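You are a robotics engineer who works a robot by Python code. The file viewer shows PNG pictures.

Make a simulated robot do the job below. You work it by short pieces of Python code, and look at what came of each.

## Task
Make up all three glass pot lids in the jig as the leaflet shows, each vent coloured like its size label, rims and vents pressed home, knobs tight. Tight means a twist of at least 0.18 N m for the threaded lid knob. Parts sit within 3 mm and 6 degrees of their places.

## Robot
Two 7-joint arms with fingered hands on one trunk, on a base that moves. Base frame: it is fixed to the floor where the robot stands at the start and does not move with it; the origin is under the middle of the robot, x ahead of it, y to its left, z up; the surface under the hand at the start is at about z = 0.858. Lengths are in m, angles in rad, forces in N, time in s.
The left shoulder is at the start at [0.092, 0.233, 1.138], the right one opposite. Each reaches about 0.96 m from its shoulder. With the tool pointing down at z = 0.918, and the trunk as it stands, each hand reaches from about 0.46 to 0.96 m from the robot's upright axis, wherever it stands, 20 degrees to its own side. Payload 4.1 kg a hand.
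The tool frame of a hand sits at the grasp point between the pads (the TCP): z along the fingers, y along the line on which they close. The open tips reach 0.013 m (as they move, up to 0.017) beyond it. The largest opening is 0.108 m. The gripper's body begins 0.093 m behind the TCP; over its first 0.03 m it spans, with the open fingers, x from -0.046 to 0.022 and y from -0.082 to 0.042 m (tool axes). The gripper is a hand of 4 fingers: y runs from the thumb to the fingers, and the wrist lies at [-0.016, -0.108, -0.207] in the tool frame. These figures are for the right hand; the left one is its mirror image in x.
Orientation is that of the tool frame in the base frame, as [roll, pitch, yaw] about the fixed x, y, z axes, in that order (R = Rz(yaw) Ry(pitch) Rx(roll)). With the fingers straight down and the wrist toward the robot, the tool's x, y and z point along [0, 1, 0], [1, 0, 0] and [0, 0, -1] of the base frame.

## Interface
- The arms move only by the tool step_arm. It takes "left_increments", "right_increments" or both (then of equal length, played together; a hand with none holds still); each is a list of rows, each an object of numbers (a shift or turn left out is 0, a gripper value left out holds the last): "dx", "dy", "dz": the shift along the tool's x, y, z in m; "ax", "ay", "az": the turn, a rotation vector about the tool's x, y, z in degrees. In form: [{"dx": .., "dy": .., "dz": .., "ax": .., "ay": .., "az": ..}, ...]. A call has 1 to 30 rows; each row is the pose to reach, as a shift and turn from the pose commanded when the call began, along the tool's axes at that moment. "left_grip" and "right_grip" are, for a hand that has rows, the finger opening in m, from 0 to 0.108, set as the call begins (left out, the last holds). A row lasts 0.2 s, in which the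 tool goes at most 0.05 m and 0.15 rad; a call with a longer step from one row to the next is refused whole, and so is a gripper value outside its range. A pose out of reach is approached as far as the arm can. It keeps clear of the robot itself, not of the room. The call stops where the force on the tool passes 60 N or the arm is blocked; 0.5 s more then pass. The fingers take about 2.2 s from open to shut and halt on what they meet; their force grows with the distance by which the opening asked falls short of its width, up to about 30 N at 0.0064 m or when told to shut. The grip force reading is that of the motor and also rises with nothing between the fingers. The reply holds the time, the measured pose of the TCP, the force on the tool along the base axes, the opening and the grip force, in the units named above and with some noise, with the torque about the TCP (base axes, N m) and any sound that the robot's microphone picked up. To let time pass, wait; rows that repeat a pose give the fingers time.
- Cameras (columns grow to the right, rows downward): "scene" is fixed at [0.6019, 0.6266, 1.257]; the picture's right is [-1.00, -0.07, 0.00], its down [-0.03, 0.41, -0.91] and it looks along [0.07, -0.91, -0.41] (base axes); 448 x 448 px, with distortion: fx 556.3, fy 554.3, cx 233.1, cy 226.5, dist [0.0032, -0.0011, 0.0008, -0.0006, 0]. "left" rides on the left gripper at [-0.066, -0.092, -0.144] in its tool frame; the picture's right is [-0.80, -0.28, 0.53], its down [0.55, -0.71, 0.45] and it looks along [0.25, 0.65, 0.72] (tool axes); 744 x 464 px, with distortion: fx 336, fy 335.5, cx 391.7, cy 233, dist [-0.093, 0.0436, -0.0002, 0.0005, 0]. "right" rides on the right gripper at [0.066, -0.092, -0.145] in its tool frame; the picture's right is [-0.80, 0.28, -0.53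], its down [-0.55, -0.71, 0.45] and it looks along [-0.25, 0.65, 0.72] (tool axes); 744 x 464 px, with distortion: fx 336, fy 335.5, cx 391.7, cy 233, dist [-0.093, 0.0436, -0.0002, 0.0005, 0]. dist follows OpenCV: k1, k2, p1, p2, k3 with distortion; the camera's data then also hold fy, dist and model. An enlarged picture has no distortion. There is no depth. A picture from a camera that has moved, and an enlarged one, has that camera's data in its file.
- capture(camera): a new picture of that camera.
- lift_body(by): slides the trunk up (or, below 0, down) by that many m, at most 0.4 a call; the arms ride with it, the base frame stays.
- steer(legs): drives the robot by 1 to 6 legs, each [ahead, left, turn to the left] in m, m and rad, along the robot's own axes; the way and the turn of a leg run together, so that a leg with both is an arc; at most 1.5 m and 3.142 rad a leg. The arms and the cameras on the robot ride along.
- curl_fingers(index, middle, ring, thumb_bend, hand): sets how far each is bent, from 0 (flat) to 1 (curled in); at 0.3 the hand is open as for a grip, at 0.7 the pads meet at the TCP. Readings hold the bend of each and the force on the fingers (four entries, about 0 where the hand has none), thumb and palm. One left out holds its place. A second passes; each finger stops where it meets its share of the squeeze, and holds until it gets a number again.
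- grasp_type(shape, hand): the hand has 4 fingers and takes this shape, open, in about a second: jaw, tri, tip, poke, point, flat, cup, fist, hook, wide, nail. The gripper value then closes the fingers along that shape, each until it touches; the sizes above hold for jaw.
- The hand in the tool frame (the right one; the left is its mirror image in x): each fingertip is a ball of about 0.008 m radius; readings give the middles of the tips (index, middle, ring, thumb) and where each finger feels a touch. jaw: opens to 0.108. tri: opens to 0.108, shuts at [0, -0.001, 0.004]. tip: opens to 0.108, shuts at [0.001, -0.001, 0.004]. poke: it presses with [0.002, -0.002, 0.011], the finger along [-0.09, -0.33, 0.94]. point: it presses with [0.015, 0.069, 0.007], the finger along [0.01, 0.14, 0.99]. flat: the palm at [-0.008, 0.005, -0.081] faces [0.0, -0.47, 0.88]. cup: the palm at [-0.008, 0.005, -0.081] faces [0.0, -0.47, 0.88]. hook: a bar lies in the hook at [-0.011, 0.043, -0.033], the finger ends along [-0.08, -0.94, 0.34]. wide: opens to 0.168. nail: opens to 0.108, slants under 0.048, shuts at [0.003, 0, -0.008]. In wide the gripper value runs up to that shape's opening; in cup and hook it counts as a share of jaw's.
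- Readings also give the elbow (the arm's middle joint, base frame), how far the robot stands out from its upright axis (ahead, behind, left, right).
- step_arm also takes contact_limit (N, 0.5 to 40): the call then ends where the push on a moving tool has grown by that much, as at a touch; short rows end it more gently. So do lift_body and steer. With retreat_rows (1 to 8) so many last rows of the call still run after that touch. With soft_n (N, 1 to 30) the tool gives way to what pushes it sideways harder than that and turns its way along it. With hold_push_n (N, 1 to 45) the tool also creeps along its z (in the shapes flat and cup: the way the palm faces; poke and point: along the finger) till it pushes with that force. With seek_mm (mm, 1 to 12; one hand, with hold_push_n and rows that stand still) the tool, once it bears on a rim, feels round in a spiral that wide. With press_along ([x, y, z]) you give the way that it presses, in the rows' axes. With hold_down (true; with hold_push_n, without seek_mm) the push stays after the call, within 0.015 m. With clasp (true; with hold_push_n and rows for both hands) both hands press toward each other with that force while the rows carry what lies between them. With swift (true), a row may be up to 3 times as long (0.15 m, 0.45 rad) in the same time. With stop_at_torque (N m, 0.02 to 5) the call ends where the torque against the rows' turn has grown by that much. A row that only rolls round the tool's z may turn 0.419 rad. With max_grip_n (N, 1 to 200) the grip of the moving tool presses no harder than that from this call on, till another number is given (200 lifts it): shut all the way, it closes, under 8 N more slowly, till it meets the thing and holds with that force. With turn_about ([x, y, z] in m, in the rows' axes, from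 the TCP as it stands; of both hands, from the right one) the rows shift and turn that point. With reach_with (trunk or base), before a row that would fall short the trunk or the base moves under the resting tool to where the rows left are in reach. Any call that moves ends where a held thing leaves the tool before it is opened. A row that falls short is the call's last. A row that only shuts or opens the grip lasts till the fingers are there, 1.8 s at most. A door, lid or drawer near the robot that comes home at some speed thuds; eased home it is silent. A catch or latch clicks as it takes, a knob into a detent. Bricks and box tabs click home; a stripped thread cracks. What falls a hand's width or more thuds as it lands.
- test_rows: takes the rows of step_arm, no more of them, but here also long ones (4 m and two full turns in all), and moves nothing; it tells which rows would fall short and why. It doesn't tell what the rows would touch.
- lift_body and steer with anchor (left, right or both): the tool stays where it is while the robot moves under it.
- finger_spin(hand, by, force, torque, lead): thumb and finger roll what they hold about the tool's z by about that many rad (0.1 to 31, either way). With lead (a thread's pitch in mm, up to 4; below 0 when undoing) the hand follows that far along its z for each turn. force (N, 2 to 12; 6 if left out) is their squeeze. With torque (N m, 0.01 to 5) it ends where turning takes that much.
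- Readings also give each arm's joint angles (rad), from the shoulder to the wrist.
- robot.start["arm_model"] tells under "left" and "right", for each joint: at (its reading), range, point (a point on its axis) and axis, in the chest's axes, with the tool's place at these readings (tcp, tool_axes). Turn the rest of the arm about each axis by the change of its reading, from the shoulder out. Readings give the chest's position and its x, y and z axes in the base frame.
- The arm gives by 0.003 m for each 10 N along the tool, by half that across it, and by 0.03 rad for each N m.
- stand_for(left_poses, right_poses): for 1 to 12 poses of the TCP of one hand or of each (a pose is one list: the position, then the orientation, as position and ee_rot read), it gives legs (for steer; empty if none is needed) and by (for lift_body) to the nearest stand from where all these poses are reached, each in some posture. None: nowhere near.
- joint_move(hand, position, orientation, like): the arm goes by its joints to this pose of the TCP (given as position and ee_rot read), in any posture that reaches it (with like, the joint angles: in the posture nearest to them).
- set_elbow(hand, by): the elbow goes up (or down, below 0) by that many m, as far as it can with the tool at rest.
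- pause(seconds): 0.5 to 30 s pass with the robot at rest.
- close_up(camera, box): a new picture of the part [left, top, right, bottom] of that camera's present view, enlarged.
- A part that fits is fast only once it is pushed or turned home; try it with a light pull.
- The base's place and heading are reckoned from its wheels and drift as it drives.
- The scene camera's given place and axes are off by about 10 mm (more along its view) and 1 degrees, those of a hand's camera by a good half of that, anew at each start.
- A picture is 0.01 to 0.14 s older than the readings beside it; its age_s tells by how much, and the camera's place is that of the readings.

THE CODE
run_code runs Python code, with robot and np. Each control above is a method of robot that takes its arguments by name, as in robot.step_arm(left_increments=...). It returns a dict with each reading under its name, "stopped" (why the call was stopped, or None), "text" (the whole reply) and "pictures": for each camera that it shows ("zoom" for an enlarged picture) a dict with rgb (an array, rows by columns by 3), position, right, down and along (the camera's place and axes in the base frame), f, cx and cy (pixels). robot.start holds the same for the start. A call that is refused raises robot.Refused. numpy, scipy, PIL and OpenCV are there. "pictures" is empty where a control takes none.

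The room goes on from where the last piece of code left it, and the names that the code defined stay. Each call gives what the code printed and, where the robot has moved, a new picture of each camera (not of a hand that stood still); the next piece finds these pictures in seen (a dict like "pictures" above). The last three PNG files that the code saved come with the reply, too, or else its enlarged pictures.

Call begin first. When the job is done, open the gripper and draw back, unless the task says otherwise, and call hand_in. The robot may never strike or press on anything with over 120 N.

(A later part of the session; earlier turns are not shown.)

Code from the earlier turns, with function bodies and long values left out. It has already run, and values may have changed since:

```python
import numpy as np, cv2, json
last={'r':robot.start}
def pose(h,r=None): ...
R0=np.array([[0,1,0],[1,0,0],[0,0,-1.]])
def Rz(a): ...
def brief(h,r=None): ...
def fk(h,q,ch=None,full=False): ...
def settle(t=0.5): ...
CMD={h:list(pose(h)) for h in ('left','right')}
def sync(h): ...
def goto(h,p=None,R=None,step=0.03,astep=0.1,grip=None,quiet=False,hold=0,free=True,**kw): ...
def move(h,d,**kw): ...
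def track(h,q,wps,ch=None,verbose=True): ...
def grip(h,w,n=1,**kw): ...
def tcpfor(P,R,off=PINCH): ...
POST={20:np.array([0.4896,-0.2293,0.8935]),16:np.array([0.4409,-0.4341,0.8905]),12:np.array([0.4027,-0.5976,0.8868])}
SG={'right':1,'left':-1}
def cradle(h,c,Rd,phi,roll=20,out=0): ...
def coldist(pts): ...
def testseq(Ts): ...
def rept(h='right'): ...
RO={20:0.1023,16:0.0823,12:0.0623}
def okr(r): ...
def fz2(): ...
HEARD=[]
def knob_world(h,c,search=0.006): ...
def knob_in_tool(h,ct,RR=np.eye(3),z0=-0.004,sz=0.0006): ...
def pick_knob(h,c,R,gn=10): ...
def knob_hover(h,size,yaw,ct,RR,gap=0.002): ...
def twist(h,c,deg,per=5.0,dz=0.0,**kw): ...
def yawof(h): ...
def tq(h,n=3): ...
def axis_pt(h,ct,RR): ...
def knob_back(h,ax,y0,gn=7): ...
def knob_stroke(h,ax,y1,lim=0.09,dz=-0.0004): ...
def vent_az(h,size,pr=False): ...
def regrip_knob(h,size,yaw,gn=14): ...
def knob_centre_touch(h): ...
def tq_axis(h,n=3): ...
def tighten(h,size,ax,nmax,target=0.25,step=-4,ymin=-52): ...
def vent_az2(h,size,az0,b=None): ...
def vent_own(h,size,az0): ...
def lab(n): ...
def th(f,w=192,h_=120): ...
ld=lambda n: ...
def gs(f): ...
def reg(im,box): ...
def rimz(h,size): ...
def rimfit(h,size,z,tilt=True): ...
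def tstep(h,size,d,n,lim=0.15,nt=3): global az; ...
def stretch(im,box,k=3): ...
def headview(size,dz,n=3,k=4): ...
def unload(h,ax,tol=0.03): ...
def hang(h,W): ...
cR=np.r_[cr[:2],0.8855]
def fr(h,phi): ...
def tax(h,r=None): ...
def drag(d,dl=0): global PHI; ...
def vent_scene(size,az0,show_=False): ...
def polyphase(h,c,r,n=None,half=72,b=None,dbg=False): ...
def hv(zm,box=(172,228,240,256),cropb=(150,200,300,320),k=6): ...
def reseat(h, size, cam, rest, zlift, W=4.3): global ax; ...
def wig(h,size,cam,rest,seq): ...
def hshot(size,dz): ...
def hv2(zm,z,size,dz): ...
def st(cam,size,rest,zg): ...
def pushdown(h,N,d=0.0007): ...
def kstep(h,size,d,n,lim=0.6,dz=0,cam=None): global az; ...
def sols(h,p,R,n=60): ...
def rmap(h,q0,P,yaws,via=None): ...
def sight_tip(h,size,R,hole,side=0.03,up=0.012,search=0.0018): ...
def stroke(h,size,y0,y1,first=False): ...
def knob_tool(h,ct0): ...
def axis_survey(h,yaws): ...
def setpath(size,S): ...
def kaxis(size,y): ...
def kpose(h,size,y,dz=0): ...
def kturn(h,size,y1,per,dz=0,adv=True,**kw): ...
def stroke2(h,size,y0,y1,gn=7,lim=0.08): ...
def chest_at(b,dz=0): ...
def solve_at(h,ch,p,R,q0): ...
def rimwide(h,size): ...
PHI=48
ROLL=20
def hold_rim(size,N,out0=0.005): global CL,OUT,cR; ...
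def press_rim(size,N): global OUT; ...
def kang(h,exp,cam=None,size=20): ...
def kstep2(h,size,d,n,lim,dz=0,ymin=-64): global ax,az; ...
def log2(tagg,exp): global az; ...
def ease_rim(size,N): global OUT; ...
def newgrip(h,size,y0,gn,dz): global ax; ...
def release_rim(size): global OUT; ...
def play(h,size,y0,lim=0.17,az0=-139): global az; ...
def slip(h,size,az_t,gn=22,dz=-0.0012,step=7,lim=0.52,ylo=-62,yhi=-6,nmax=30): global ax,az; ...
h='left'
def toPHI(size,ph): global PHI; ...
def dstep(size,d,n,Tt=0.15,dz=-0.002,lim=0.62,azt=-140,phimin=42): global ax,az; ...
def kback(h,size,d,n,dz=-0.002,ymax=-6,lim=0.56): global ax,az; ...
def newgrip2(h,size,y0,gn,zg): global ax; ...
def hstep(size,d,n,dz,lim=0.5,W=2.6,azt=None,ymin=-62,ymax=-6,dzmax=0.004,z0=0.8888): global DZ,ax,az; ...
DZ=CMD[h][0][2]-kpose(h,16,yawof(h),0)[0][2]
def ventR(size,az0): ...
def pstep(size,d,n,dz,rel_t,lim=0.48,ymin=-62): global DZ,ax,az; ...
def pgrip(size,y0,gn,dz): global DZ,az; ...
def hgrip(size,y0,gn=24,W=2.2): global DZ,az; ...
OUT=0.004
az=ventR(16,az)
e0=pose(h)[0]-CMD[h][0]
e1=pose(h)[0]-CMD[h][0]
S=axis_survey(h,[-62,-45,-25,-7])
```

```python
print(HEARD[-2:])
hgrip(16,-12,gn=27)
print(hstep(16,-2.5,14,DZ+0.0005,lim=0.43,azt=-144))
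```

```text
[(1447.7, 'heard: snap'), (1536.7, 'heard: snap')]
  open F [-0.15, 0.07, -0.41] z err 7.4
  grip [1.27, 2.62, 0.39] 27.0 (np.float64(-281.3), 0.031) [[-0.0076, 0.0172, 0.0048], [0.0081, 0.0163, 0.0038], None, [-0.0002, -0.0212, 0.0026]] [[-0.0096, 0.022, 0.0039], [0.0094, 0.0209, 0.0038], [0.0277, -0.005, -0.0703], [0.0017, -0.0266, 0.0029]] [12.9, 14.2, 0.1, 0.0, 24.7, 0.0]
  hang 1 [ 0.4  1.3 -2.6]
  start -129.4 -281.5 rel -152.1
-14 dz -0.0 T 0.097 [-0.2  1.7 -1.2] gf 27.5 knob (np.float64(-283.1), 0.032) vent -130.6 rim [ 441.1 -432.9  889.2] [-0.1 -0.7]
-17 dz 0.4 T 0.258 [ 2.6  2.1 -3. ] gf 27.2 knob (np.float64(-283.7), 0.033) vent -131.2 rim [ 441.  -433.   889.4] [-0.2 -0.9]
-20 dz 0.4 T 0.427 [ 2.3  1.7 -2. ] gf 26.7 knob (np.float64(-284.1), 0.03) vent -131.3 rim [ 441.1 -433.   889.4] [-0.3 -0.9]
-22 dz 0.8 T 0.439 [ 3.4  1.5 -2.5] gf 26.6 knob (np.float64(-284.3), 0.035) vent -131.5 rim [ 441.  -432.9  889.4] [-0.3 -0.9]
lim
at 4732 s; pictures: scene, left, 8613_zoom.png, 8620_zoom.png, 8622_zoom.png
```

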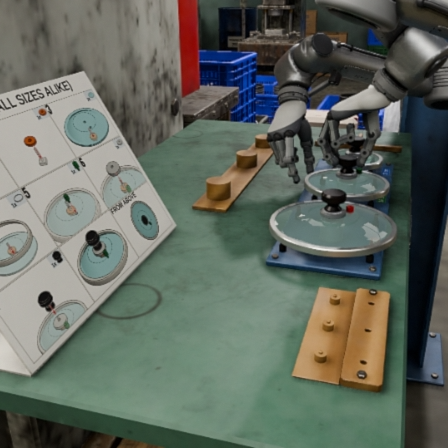

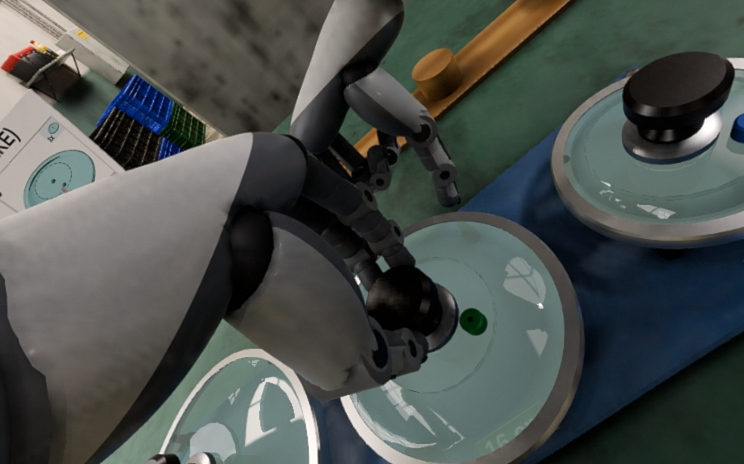

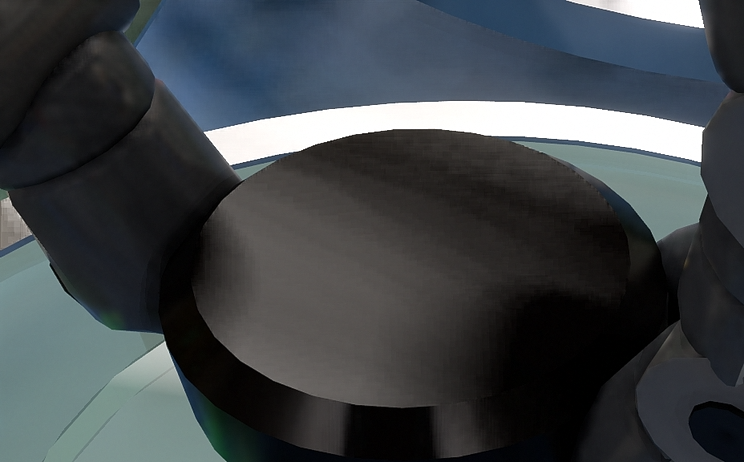

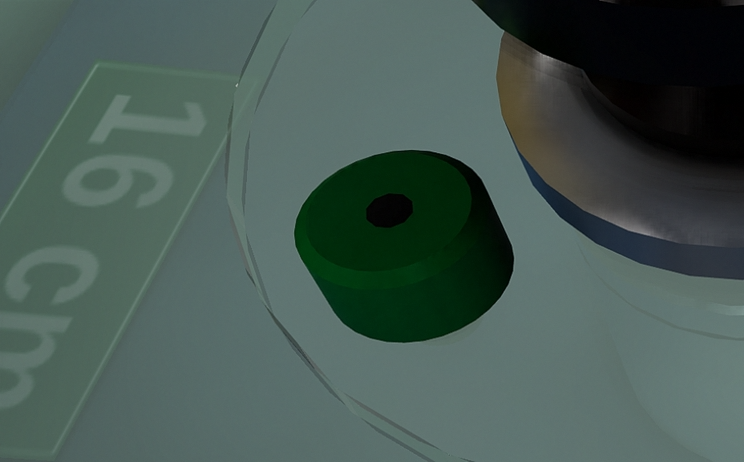

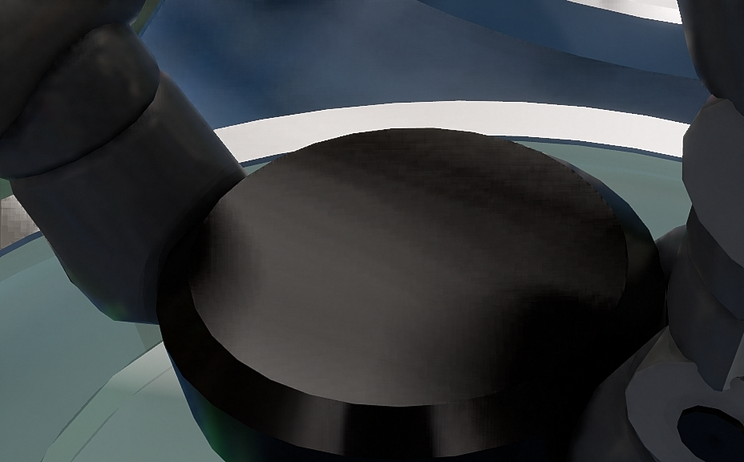

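```python
hgrip(16,-55,gn=27)
print(hstep(16,3,12,DZ+0.0005,lim=0.46,azt=-116))
```

```text
open F [0.11, 0.01, 0.02] z err 7.7
  grip [-1.2, 2.09, -0.16] 26.8 (np.float64(-281.9), 0.031) [[-0.0074, 0.0189, 0.004], [0.0082, 0.0186, 0.0029], None, [0.0014, -0.018, 0.0032]] [[-0.0101, 0.0231, 0.0042], [0.0097, 0.0223, 0.0041], [0.0268, -0.0051, -0.0711], [0.0001, -0.0234, 0.0033]] [11.6, 10.9, 0.0, 0.0, 25.5, 0.1]
  hang 4 [ 0.1  0.5 -3.4]
  start -130.6 -283.1 rel -152.5
-52 dz 1.5 T 0.005 [-0.2  0.1 -3.3] gf 26.7 knob (np.float64(-279.3), 0.029) vent -127.7 rim [ 440.5 -433.4  892.2] [-0.2  0. ]
-49 dz 1.1 T -0.044 [-0.5  1.  -3.5] gf 26.7 knob (np.float64(-276.5), 0.032) vent -124.0 rim [ 440.6 -433.   891.1] [ 0.1 -0.4]
-46 dz 0.7 T -0.189 [-0.4  0.3 -0.6] gf 27.0 knob (np.float64(-275.7), 0.037) vent -123.4 rim [ 440.6 -433.   890.1] [0.5 0.7]
-43 dz 0.7 T -0.352 [-0.3  2.9  1.5] gf 26.7 knob (np.float64(-275.3), 0.033) vent -122.5 rim [ 440.6 -433.   891.2] [-0.2 -1. ]
-40 dz 0.3 T -0.158 [-0.9  0.7 -0.9] gf 27.4 knob (np.float64(-270.0), 0.03) vent -119.3 rim [ 440.5 -433.   890.4] [-0.1 -0.6]
-37 dz 0.3 T -0.199 [-0.8  1.4 -1.3] gf 26.5 knob (np.float64(-267.5), 0.034) vent -117.2 rim [ 440.5 -433.   889.9] [-0.1 -0.8]
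-34 dz 0.7 T -0.228 [-0.5  1.  -3.4] gf 27.2 knob (np.float64(-264.9), 0.033) vent -114.4 rim [ 440.5 -433.   889.9] [-0.1 -1. ]
az
at 4771 s; pictures: scene, left, 8718_zoom.png, 8725_zoom.png, 8727_zoom.png
```

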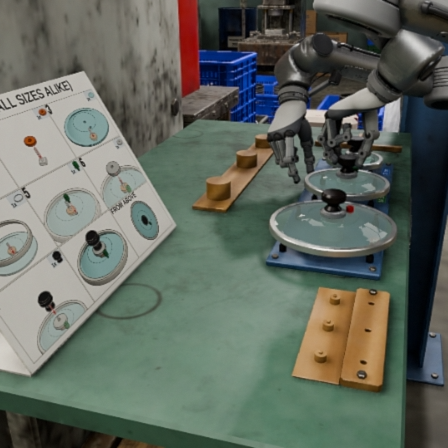

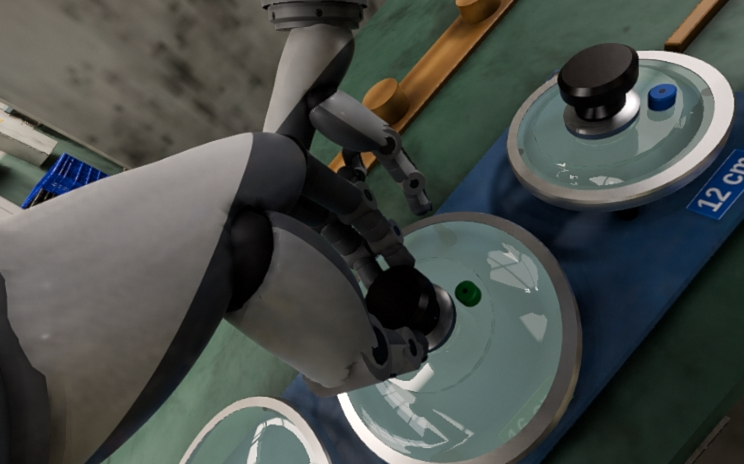

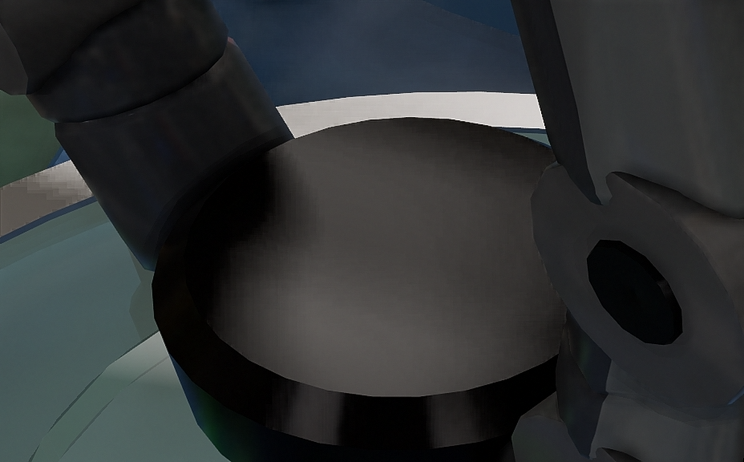

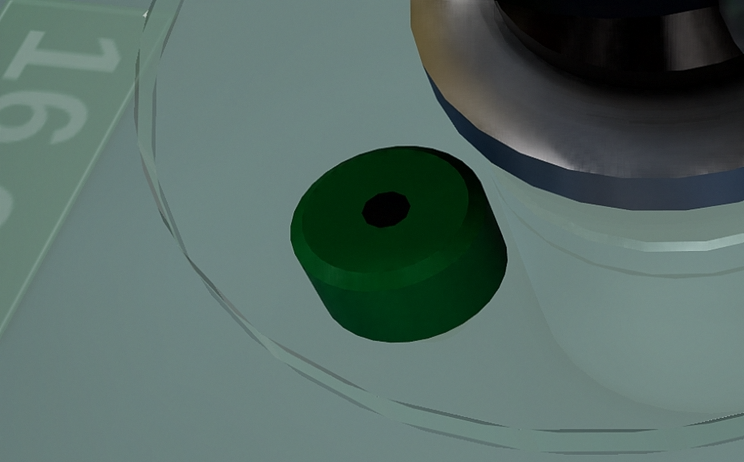

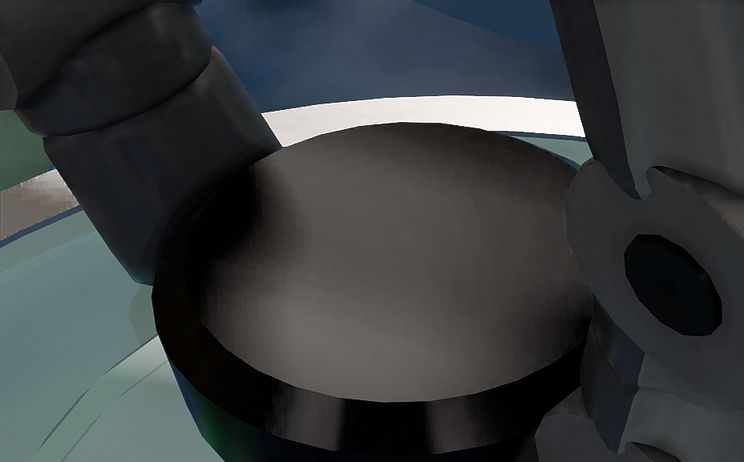

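```python
hgrip(16,-7,gn=28)
print(hstep(16,-4,14,DZ,lim=0.47,azt=-146))
```

```text
open F [-0.16, -0.15, 0.15] z err 7.2
  grip [-0.43, 2.22, -0.04] 28.2 (np.float64(-266.3), 0.021) [[-0.0083, 0.0189, 0.0041], [0.0062, 0.0179, 0.0054], None, [0.0008, -0.0188, 0.003]] [[-0.0114, 0.0218, 0.0041], [0.0084, 0.0218, 0.0034], [0.0273, -0.0046, -0.0707], [0.0025, -0.0237, 0.0034]] [12.3, 12.4, 0.1, 0.0, 26.5, 0.1]
  hang 1 [-0.9  1.2 -2.6]
  start -116.6 -266.4 rel -149.8
-11 dz -0.5 T -0.028 [-0.7  1.7  0.1] gf 27.0 knob (np.float64(-269.8), 0.028) vent -120.0 rim [ 440.9 -433.4  888.7] [-0.1 -0.3]
-15 dz -0.1 T 0.057 [-0.8  1.6 -0.9] gf 28.0 knob (np.float64(-273.7), 0.025) vent -123.2 rim [ 440.6 -432.9  888.8] [-0.  -0.5]
-19 dz 0.3 T 0.15 [-1.   0.7 -2.9] gf 28.3 knob (np.float64(-277.3), 0.036) vent -126.4 rim [ 440.7 -432.9  889. ] [ 0.  -0.8]
-23 dz 0.3 T 0.22 [-1.2  1.7 -2.5] gf 27.6 knob (np.float64(-280.6), 0.032) vent -129.5 rim [ 440.7 -432.8  889. ] [ 0.  -0.6]
-27 dz 0.3 T 0.322 [-1.8  0.8 -2.8] gf 27.5 knob (np.float64(-284.1), 0.033) vent -133.2 rim [ 440.7 -432.8  889. ] [-0.1 -0.3]
-31 dz 0.3 T 0.265 [ 0.7 -0.1 -2.6] gf 28.1 knob (np.float64(-286.2), 0.032) vent -135.1 rim [ 440.9 -432.5  889.3] [-0.2 -0.3]
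-35 dz 0.3 T 0.73 [-1.8  1.2 -2.7] gf 28.3 knob (np.float64(-284.8), 0.035) vent -132.9 rim [ 440.9 -432.7  889.5] [ 0.  -0.4]
lim
at 4804 s; pictures: scene, 8816_zoom.png, 8823_zoom.png, 8825_zoom.png
```

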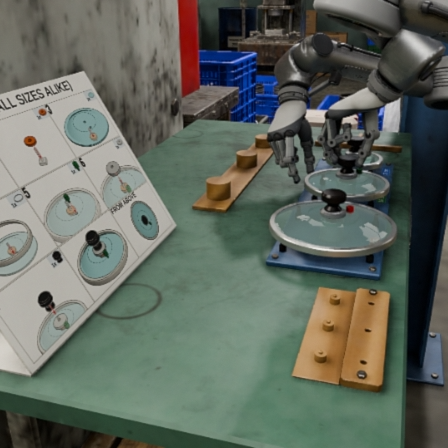

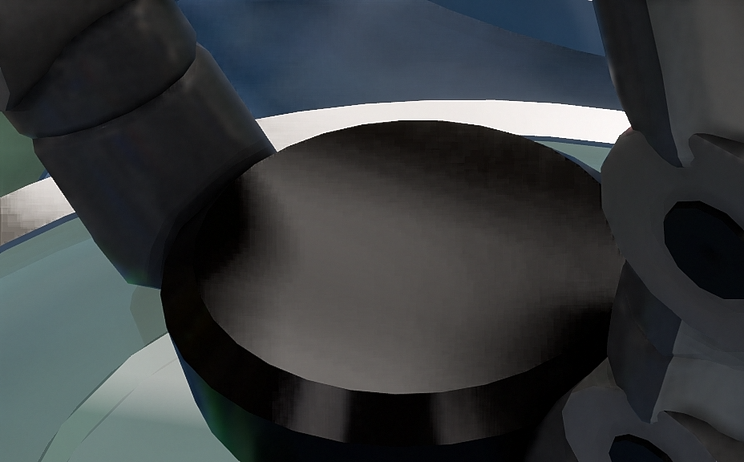

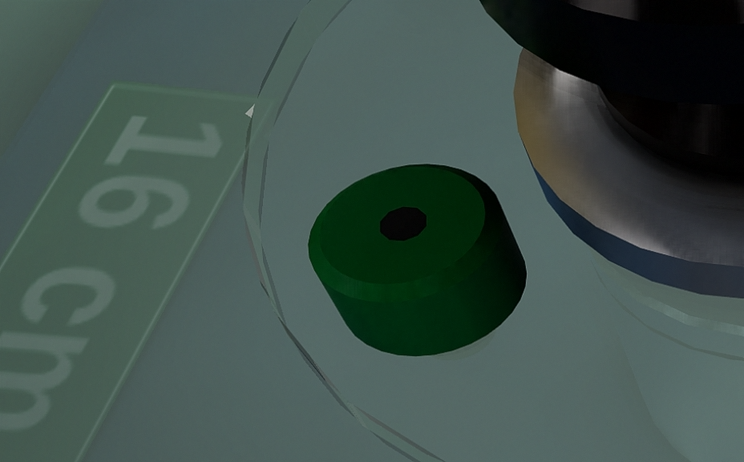

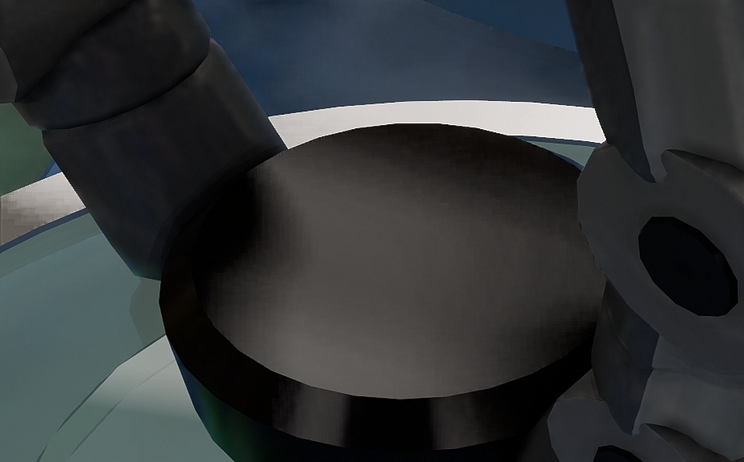

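```python
print(HEARD[-1:])
hgrip(16,-40,gn=27)
print(hstep(16,3,10,DZ+0.0003,lim=0.5,azt=-119))
```

```text
[(1536.7, 'heard: snap')]
  open F [0.21, -0.06, -0.35] z err 6.8
  grip [-0.1, 0.39, 0.0] 27.0 (np.float64(-281.3), 0.032) [[-0.0084, 0.0179, 0.0044], [0.0082, 0.0182, 0.0034], None, [0.0018, -0.02, 0.0028]] [[-0.01, 0.0222, 0.0042], [0.0105, 0.024, 0.0042], [0.0267, -0.0043, -0.0708], [0.0019, -0.0251, 0.0027]] [12.3, 12.2, 0.1, 0.0, 25.9, 0.1]
  hang 2 [ 1.1  0.7 -2.7]
  start -130.2 -281.7 rel -151.5
-37 dz 0.3 T -0.02 [-0.2  0.6 -3.3] gf 26.5 knob (np.float64(-279.2), 0.032) vent -127.7 rim [ 441.1 -433.2  889.5] [-0.3 -0.5]
-34 dz 0.3 T -0.01 [-0.6  0.9 -3. ] gf 27.0 knob (np.float64(-276.0), 0.032) vent -124.3 rim [ 440.8 -432.8  889.7] [-0.3 -1. ]
-31 dz 0.3 T -0.122 [ 2.3  1.2 -3. ] gf 26.8 knob (np.float64(-275.1), 0.033) vent -124.2 rim [ 440.5 -432.6  889.7] [-0.6 -0.8]
-28 dz 0.3 T -0.3 [ 0.6  0.5 -2.5] gf 27.5 knob (np.float64(-274.6), 0.03) vent -123.8 rim [ 440.6 -432.5  889.7] [-0.6 -0.8]
-25 dz 0.3 T -0.4 [-0.4 -0.1 -3.3] gf 27.0 knob (np.float64(-274.0), 0.032) vent -123.7 rim [ 440.6 -432.5  889.8] [-0.5 -0.7]
-22 dz 0.3 T -0.419 [-0.6  0.5 -3. ] gf 26.7 knob (np.float64(-274.1), 0.032) vent -123.4 rim [ 440.7 -432.5  889.7] [-0.3 -0.7]
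-19 dz 0.3 T -0.532 [-1.1  0.1 -3.5] gf 27.3 knob (np.float64(-273.7), 0.032) vent -123.4 rim [ 440.7 -432.5  889.7] [-0.3 -0.5]
lim
at 4837 s; pictures: scene, left, 8907_zoom.png, 8914_zoom.png, 8916_zoom.png
```

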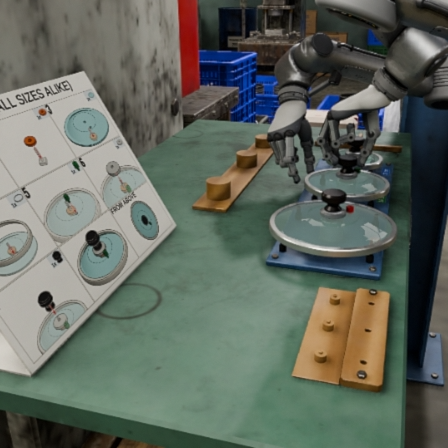

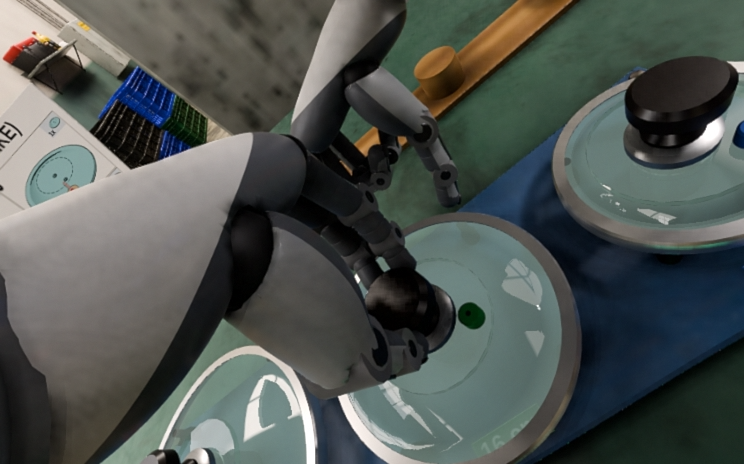

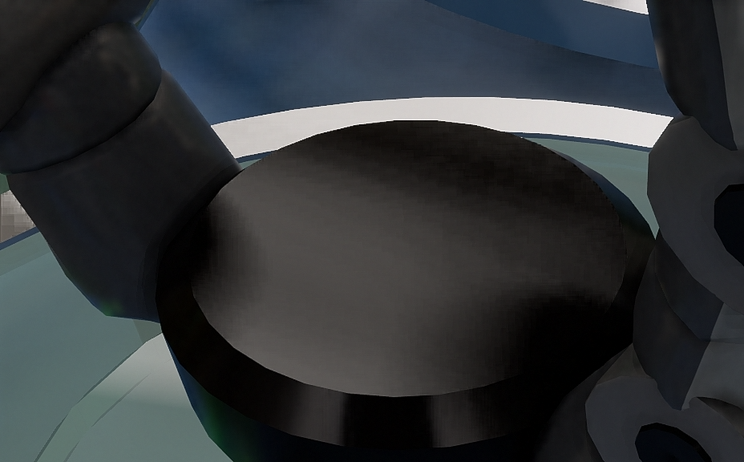

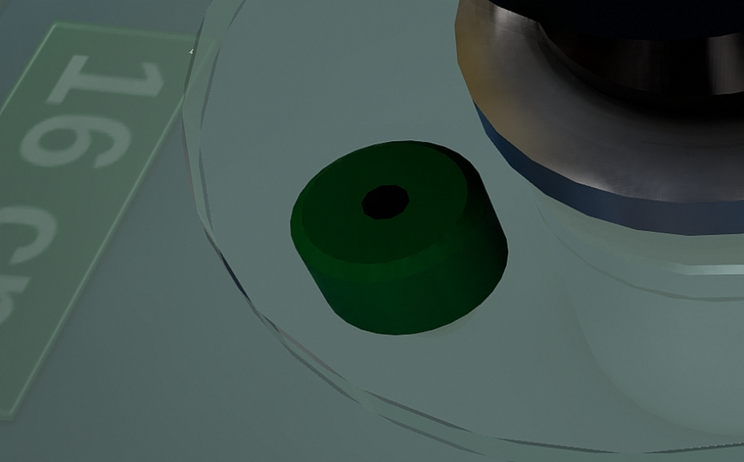

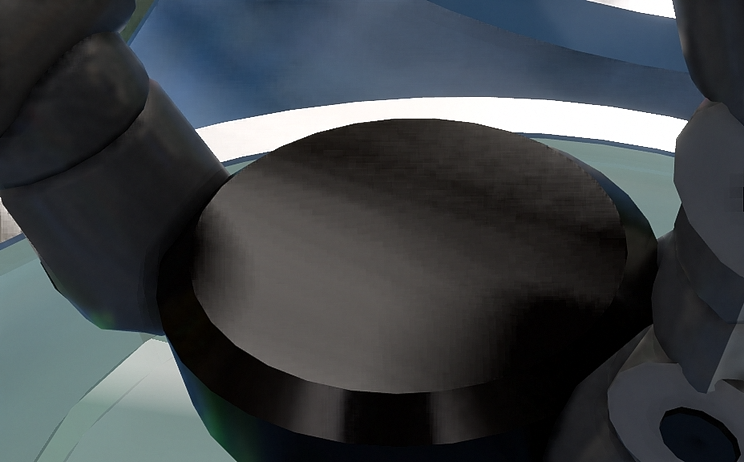

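```python
okr(kturn(h,16,yawof(h)-8,1.5,dz=0.0,adv=False))
hgrip(16,-15,gn=27,W=1.0)
print(pstep(16,-2.5,14,-0.002,-999,lim=0.43))
T=tq_axis(h,1)[0];okr(kturn(h,16,yawof(h)+T/0.09,1.5,dz=DZ,adv=False))
okr(goto(h,*kpose(h,16,yawof(h),-0.0015),step=0.0007,quiet=True,free=False));print(tq_axis(h,1)[:2])
grip(h,0.05,n=2);grip(h,0.05,n=1);settle()
print(ventR(16,az),kang(h,0,size=16),rimfit('right',16,0.889)[:2],HEARD[-1:])
```

```text
open F [0.57, 0.15, -0.17] z err 7.9
  grip [1.53, 0.26, 0.03] 19.1 (np.float64(-277.5), 0.032) [[-0.0092, 0.0172, 0.0051], [0.0072, 0.0171, 0.0038], None, [0.0006, -0.0213, 0.0027]] [[-0.0101, 0.0217, 0.0058], [0.0089, 0.0198, 0.0041], [0.0287, -0.0037, -0.0711], [0.0024, -0.0262, 0.0032]] [10.9, 8.8, 0.0, 0.0, 17.9, 0.0]
  hang 7 [ 1.1 -0.4 -3.3]
  start -127.1 -278.3 rel -151.2
-18 dz -2.0 T 0.009 [ 2.6 -0.5  1.6] gf 26.7 knob (np.float64(-279.7), 0.032) vent -128.9 rel -150.8
-20 dz -2.0 T 0.114 [2.6 1.3 2.4] gf 26.9 knob (np.float64(-281.3), 0.034) vent -130.5 rel -150.8
-22 dz -2.0 T 0.188 [2.9 1.  2.2] gf 27.1 knob (np.float64(-282.6), 0.035) vent -131.7 rel -150.9
-25 dz -2.0 T 0.373 [2.2 0.7 0. ] gf 27.1 knob (np.float64(-283.2), 0.035) vent -132.2 rel -151.0
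-28 dz -2.0 T 0.485 [2.5 1.1 1.9] gf 27.0 knob (np.float64(-283.8), 0.035) vent -132.5 rel -151.3
lim
(np.float64(0.10668777812198085), array([ 4.03,  1.5 , -0.17]))
-132.1 (np.float64(-283.0), 0.033) (array([ 0.4408, -0.4325,  0.889 ]), array([-0.4, -0.3])) [(1536.7, 'heard: snap')]
at 4878 s; pictures: scene, left, 8998_zoom.png, 9007_zoom.png, 9009_zoom.png
```

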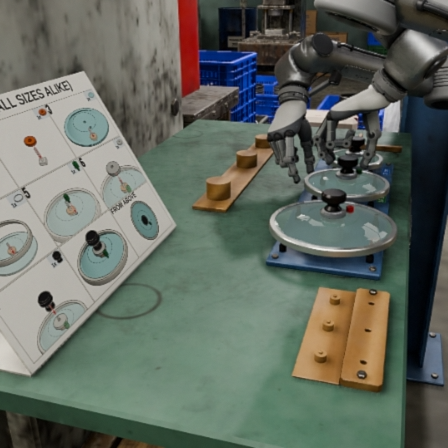

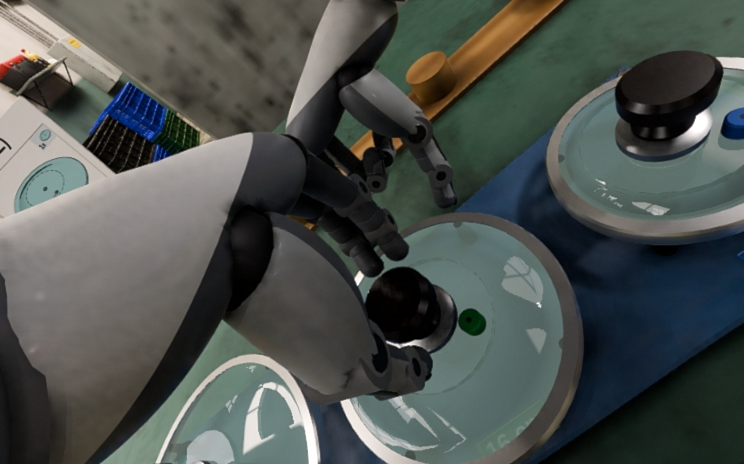

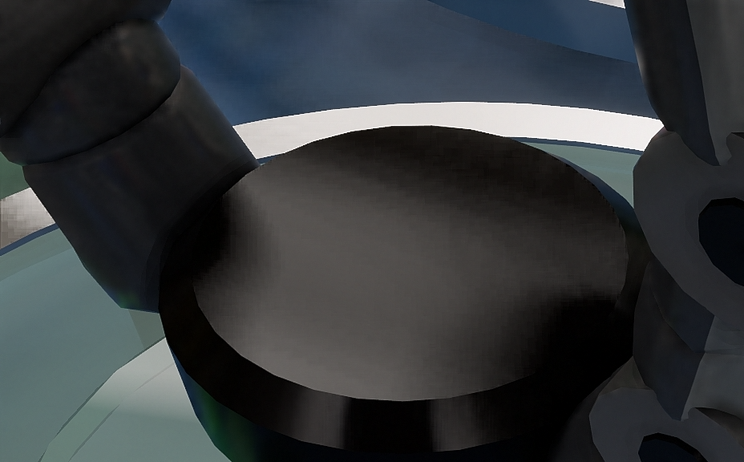

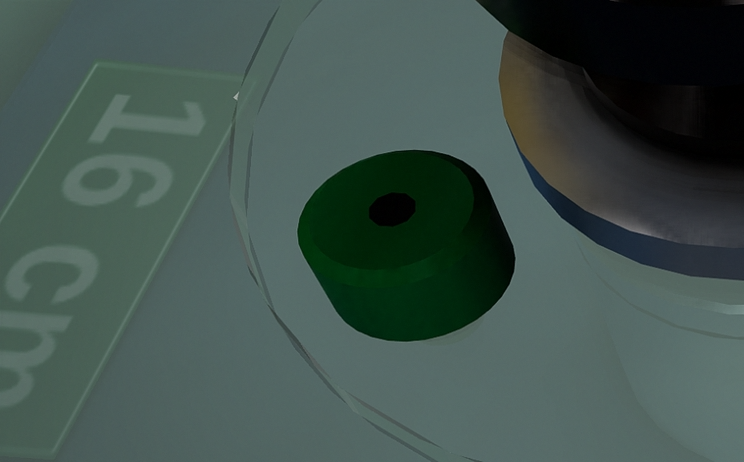

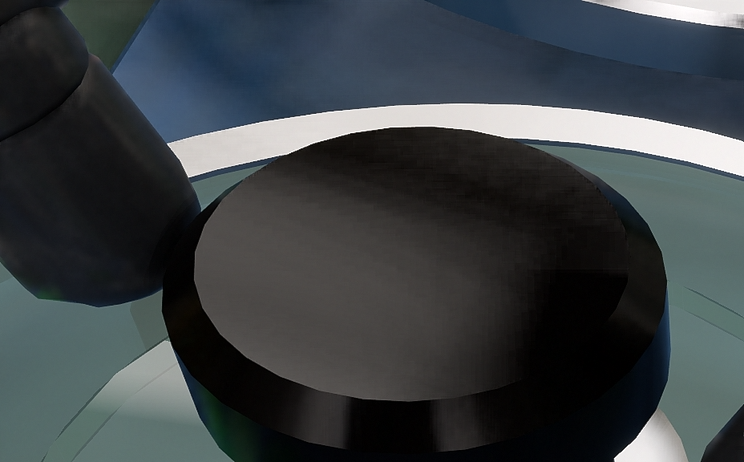

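```python
okr(move('left',[0,0,0.07],step=0.012,quiet=True,free=False));settle();sync('left')
okr(move('right',Rz(PHI)@np.array([0,-0.015,0])*SG['right']*np.array([1,1,1])+[0,0,0.0],step=0.005,quiet=True,free=False)) if False else None
okr(goto('right',*cradle('right',cR,RO[16],PHI,ROLL,0.02),step=0.005,quiet=True,free=False))
okr(move('right',[0,0,0.10],step=0.015,quiet=True,free=False));settle();sync('right')
brief('left');brief('right')
c12=np.r_[POST[12][:2],0.8855];KO=np.array([-SG['left']*0.0007,0.0005,-0.004])
def lk(size,y,up): R=Rz(y)@R0;return tcpfor(np.r_[POST[size][:2],POST[size][2]+0.0465+up],R,KO),R
pR,RR=cradle('right',c12,RO[12],45,ROLL,0.06)
print(pR)
print(testseq([{'right':(pR+[0,0,0.10],RR)},{'right':(pR+[0,0,0.035],RR)}]))
print(testseq([{'right':(pR+[0,0,0.10],RR),'left':tuple(CMD['left'])},{'right':(pR+[0,0,0.035],RR),'left':lk(12,-30,0.07)},{'right':(pR+[0,0,0.035],RR),'left':lk(12,-30,0)},{'right':(pR+[0,0,0.035],RR),'left':lk(12,-70,0)},{'right':(pR+[0,0,0.035],RR),'left':lk(12,-10,0)},{'right':(pR+[0,0,0.035],RR),'left':lk(12,30,0)}]))
```

```text
left t 4883.5 pos [0.4391, -0.4327, 1.0028] rpy [179.5   0.5  67.7] F [0.11, 0.19, -0.1] T [-0.01, 0.0, 0.0] w 0.0503 gf 0.0 ff [0.1, 0.1, 0.1, 0.0, 0.0, 0.1] stop None
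right t 4883.5 pos [0.5279, -0.4824, 0.9894] rpy [-179.7  -19.9  147.9] F [-0.03, -0.13, -0.26] T [0.01, 0.04, 0.02] w 0.0537 gf 0.0 ff [0.0, 0.0, 0.1, 0.0, 0.1, 0.1] stop None
[ 0.4893 -0.6865  0.8895]
(4, 'every row is in reach')
(17, 'every row is in reach')
at 4883 s; pictures: scene, right, left
```

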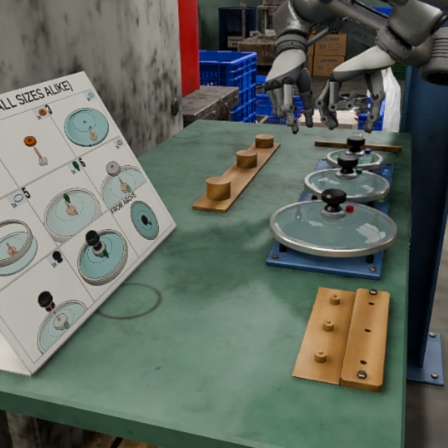

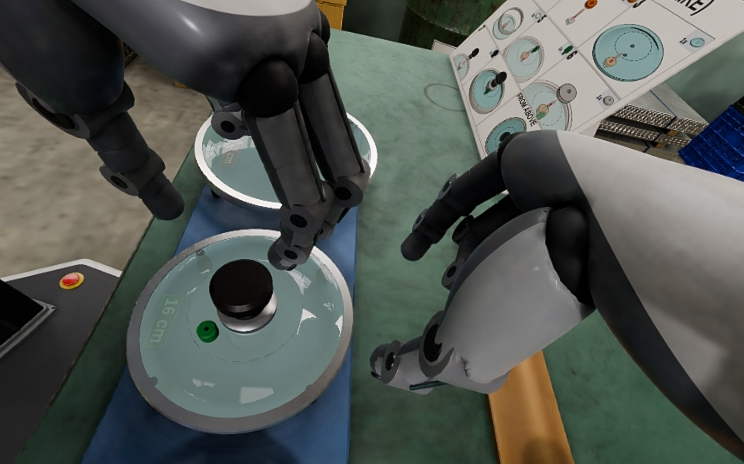

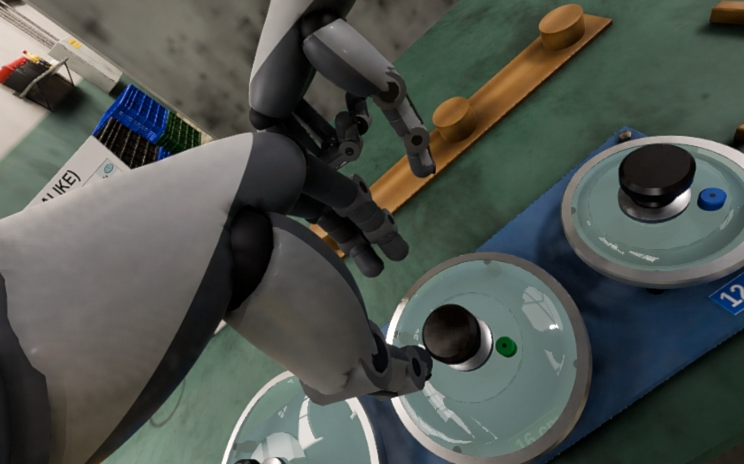

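```python
print([k for k in last['r'] if 'joint' in k or 'elbow' in k])
kq=[k for k in last['r'] if 'joint' in k and k.startswith('right')][0]
q=np.array(last['r'][kq]);print(q,coldist(fk('right',q,None,True)[2]))
for ph in (45,55):
    p_,R_=cradle('right',c12,RO[12],ph,ROLL,0.06)
    o=track('right',q,[(p_+[0,0,0.10],R_),(p_+[0,0,0.035],R_)])
    print(ph,[round(coldist(fk('right',x[0],None,True)[2]),3) for x in o],[fk('right',x[0],None,True)[2][k].round(2) for x in o[-1:] for k in range(7)])
```

```text
['left_joint angles', 'left_elbow', 'right_joint angles', 'right_elbow']
[ 1.435  0.393 -0.752  1.117  1.848 -1.571 -0.398] 0.34156527728420016
[ 0.489 -0.687  0.99 ] [ 1.42  0.67 -0.82  0.94  1.96 -1.59 -0.55] err 0.0 marg 0.42 elbow [ 0.14 -0.73  1.12]
[ 0.489 -0.687  0.925] [ 1.33  0.65 -0.83  0.97  1.92 -1.52 -0.6 ] err 0.0 marg 0.49 elbow [ 0.14 -0.73  1.09]
45 [np.float64(0.241), np.float64(0.24)] [array([-0.1 , -0.38,  1.1 ]), array([-0.11, -0.45,  1.12]), array([-0.04, -0.54,  1.11]), array([ 0.14, -0.73,  1.09]), array([ 0.24, -0.77,  1.1 ]), array([ 0.47, -0.82,  1.11]), array([ 0.48, -0.79,  1.07])]
[ 0.503 -0.67   0.99 ] [ 1.52  0.52 -0.83  0.65  1.95 -1.73 -0.8 ] err 0.0 marg 0.28 elbow [ 0.19 -0.68  1.14]
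[ 0.503 -0.67   0.925] [ 1.43  0.5  -0.84  0.68  1.92 -1.66 -0.84] err 0.0 marg 0.35 elbow [ 0.19 -0.69  1.11]
55 [np.float64(0.281), np.float64(0.279)] [array([-0.1 , -0.38,  1.1 ]), array([-0.11, -0.45,  1.12]), array([-0.03, -0.52,  1.11]), array([ 0.19, -0.69,  1.11]), array([ 0.29, -0.73,  1.11]), array([ 0.51, -0.81,  1.11]), array([ 0.52, -0.77,  1.07])]
at 4883 s; pictures: none, as the robot has not moved
```

```python
PHI=45
okr(goto('right',pR+[0,0,0.10],RR,step=0.02,quiet=True))
okr(goto('right',pR+[0,0,0.045],RR,step=0.008,contact_limit=3,quiet=True));brief('right')
okr(goto('left',*lk(12,-30,0.06),step=0.02,quiet=True));brief('left')
REST12=rimfit('right',12,0.889);print(REST12,rimfit('left',12,0.889))
az=ventR(12,-148);print(az,vent_own('right',12,-148))
```

```text
right t 4889.4 pos [0.488, -0.686, 0.9345] rpy [-179.5  -19.9  133.6] F [1.0, 0.1, -0.2] T [0.01, -0.02, 0.0] w 0.0541 gf 0.0 ff [0.1, 0.0, 0.0, 0.0, 0.0, 0.1] stop None
left t 4892.3 pos [0.4009, -0.5978, 0.9892] rpy [180.   -0.1  60.3] F [-0.3, -0.7, 0.1] T [0.0, 0.03, 0.02] w 0.0503 gf 0.0 ff [0.1, 0.1, 0.0, 0.0, 0.0, 0.0] stop None
(array([ 0.4031, -0.5987,  0.8889]), array([-0.2, -0.1]), [(92, 0.04, 0.18), (70, -0.07, 0.23)]) (array([ 0.4022, -0.5988,  0.8919]), array([0.2, 0. ]), [(93, -0.0, 0.21), (52, -0.0, 0.24)])
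-148.6 (np.float64(-148.6), np.float64(30.8), np.float64(1.16))
at 4893 s; pictures: scene, right, left, 9029_zoom.png, 9031_zoom.png
```

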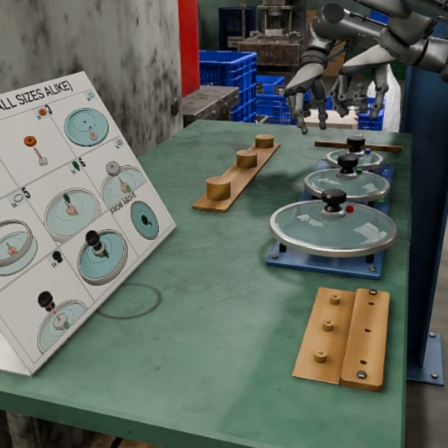

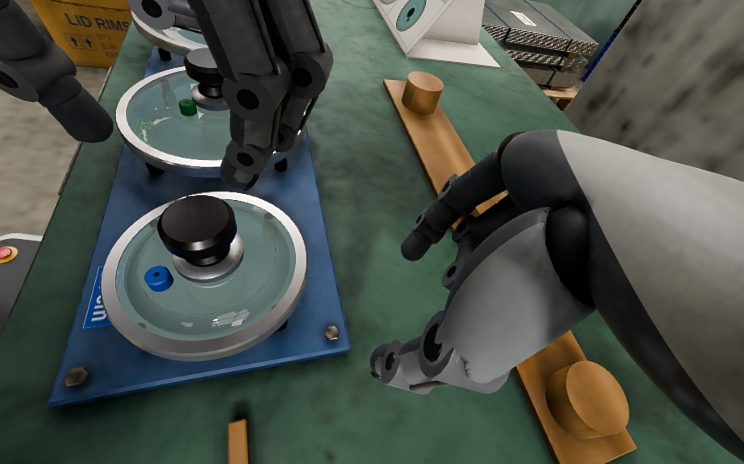

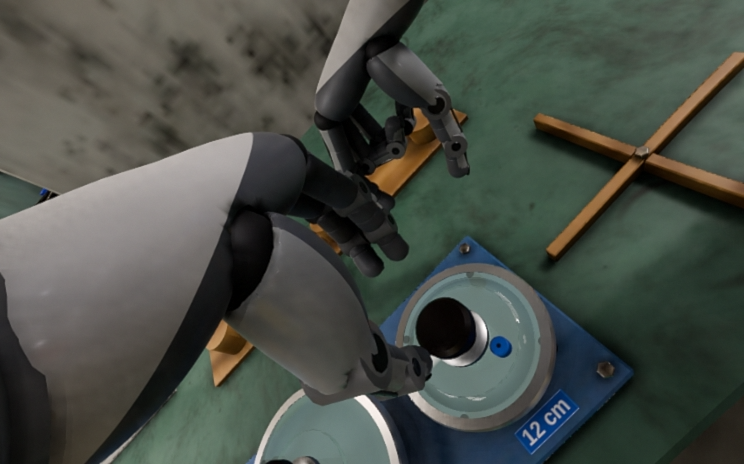

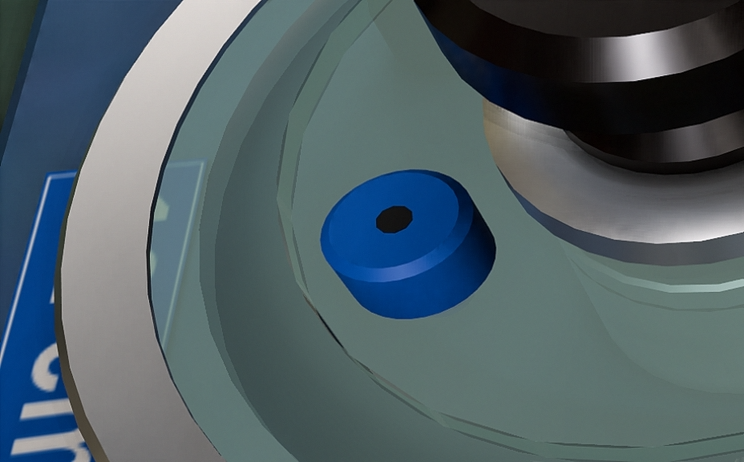

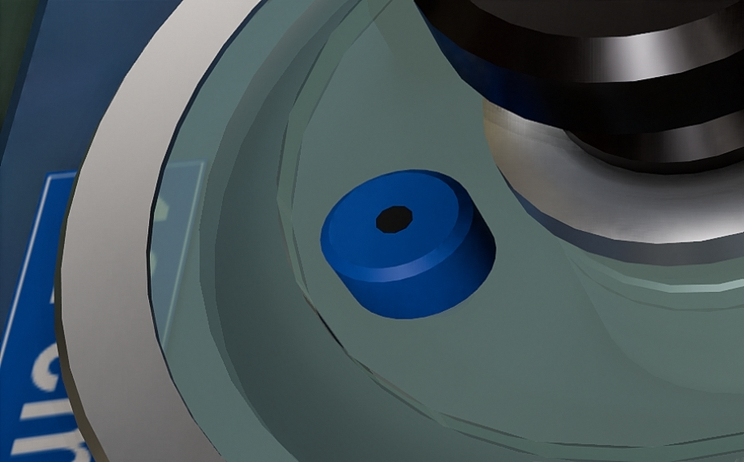

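```python
okr(goto('left',*lk(12,-30,0.02),step=0.008,quiet=True));settle()
c1,n_,e_=knob_tool('left',KO+[0,0,0.02]);print(c1,n_,e_)
w=CMD['left'][0]+CMD['left'][1]@c1;print(w)
R=Rz(-30)@R0
okr(goto('left',tcpfor(w+[0,0,0.004],R,KO),R,step=0.004,contact_limit=2,quiet=True,free=False));settle()
c1,n_,e_=knob_tool('left',KO+[0,0,0.004]);print(c1,n_,e_)
w=CMD['left'][0]+CMD['left'][1]@c1;print(w)
okr(goto('left',tcpfor(w,R,KO),R,step=0.002,quiet=True,free=False));settle();rept('left')
ax=w.copy();grip(h,0.047,n=2)
S=axis_survey(h,[-70,-50,-30,-10,10,30]);setpath(12,S)
print([(y,((kaxis(12,y)-S[y])*1000).round(1)) for y in S])
```

```text
[0.0016 0.0004 0.0146] 106 0.24
[ 0.4016 -0.598   0.9342]
[-0.0001  0.0006  0.0006] 119 0.31
[ 0.4013 -0.5987  0.9336]
Traceback (most recent call last):
  File "code342", line 8, in <module>
    okr(goto('left',tcpfor(w,R,KO),R,step=0.002,quiet=True,free=False));settle();rept('left')
                                                                                 ~~~~^^^^^^^^
  File "code112", line 2, in rept
    r=last['r'];t=r.get(h+'_touch');T=tips(h)*1000
                                      ~~~~^^^
TypeError: 'numpy.ndarray' object is not callable
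at 4899 s; pictures: scene, left, 9037_zoom.png, 9042_zoom.png
```

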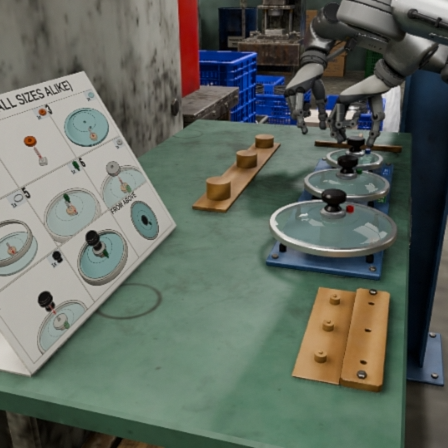

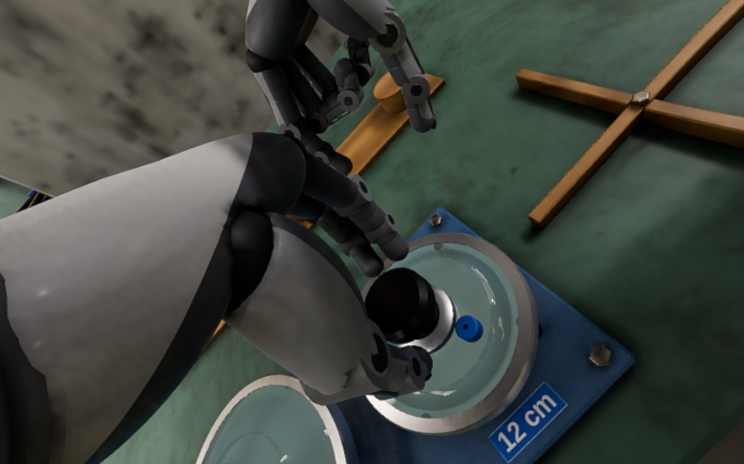

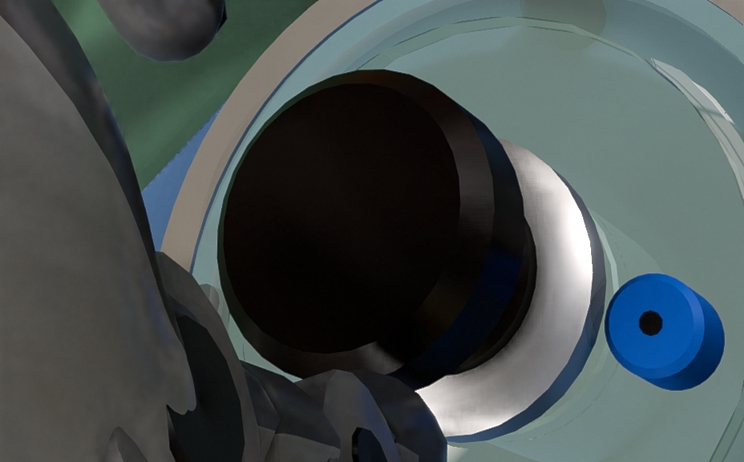

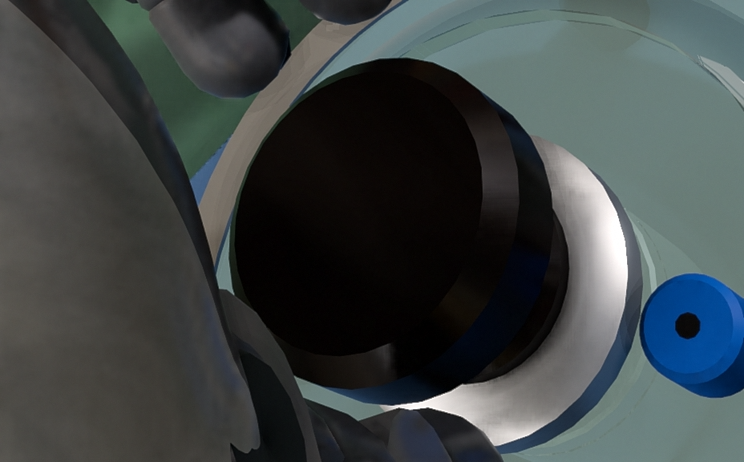

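```python
def tips(h): return np.array(last['r'][h+'_fingertips'])
rept('left')
ax=w.copy();grip(h,0.047,n=2)
S=axis_survey(h,[-70,-50,-30,-10,10,30]);setpath(12,S)
print([(y,((kaxis(12,y)-S[y])*1000).round(1)) for y in S])
KN={'ph':None,'ang':0.0};print(kang(h,0,size=12),polyphase('left',np.r_[ax[:2],POST[12][2]+0.0465],0.017,32))
```

```text
F [-0.28, 0.0, 0.0] w 0.0503 gf 0.1 ff [0.1, 0.0, 0.0, 0.1, 0.0, 0.0]
   -70 [-0.1  0.8 -3.4] 115 0.36 [ 400.7 -599.2  933. ]
   -50 [ 1.2  0.6 -3.2] 106 0.33 [ 401.8 -598.5  932.8]
   -30 [ 1.5  0.1 -4.1] 113 0.28 [ 401.3 -597.8  933.7]
   -10 [ 1.5  0.7 -4.2] 112 0.28 [ 401.7 -597.9  933.8]
   10 [ 2.5 -0.1 -4.2] 112 0.45 [ 400.4 -597.   933.9]
   30 [ 1.6  0.7 -4.8] 117 0.42 [ 401.  -597.8  934.4]
[(-70, array([ 0.3, -0. ,  0.6])), (-50, array([-0.5,  0. ,  0.8])), (-30, array([ 0.1, -0.1, -0.1])), (-10, array([-0.3,  0.4, -0.3])), (10, array([ 0.8, -0.5, -0.3])), (30, array([-0.4,  0.2, -0.8]))]
(0.0, 0.033) (10.9, 0.031)
at 4909 s; pictures: scene, left, 9070_zoom.png, 9072_zoom.png, 9074_zoom.png
```

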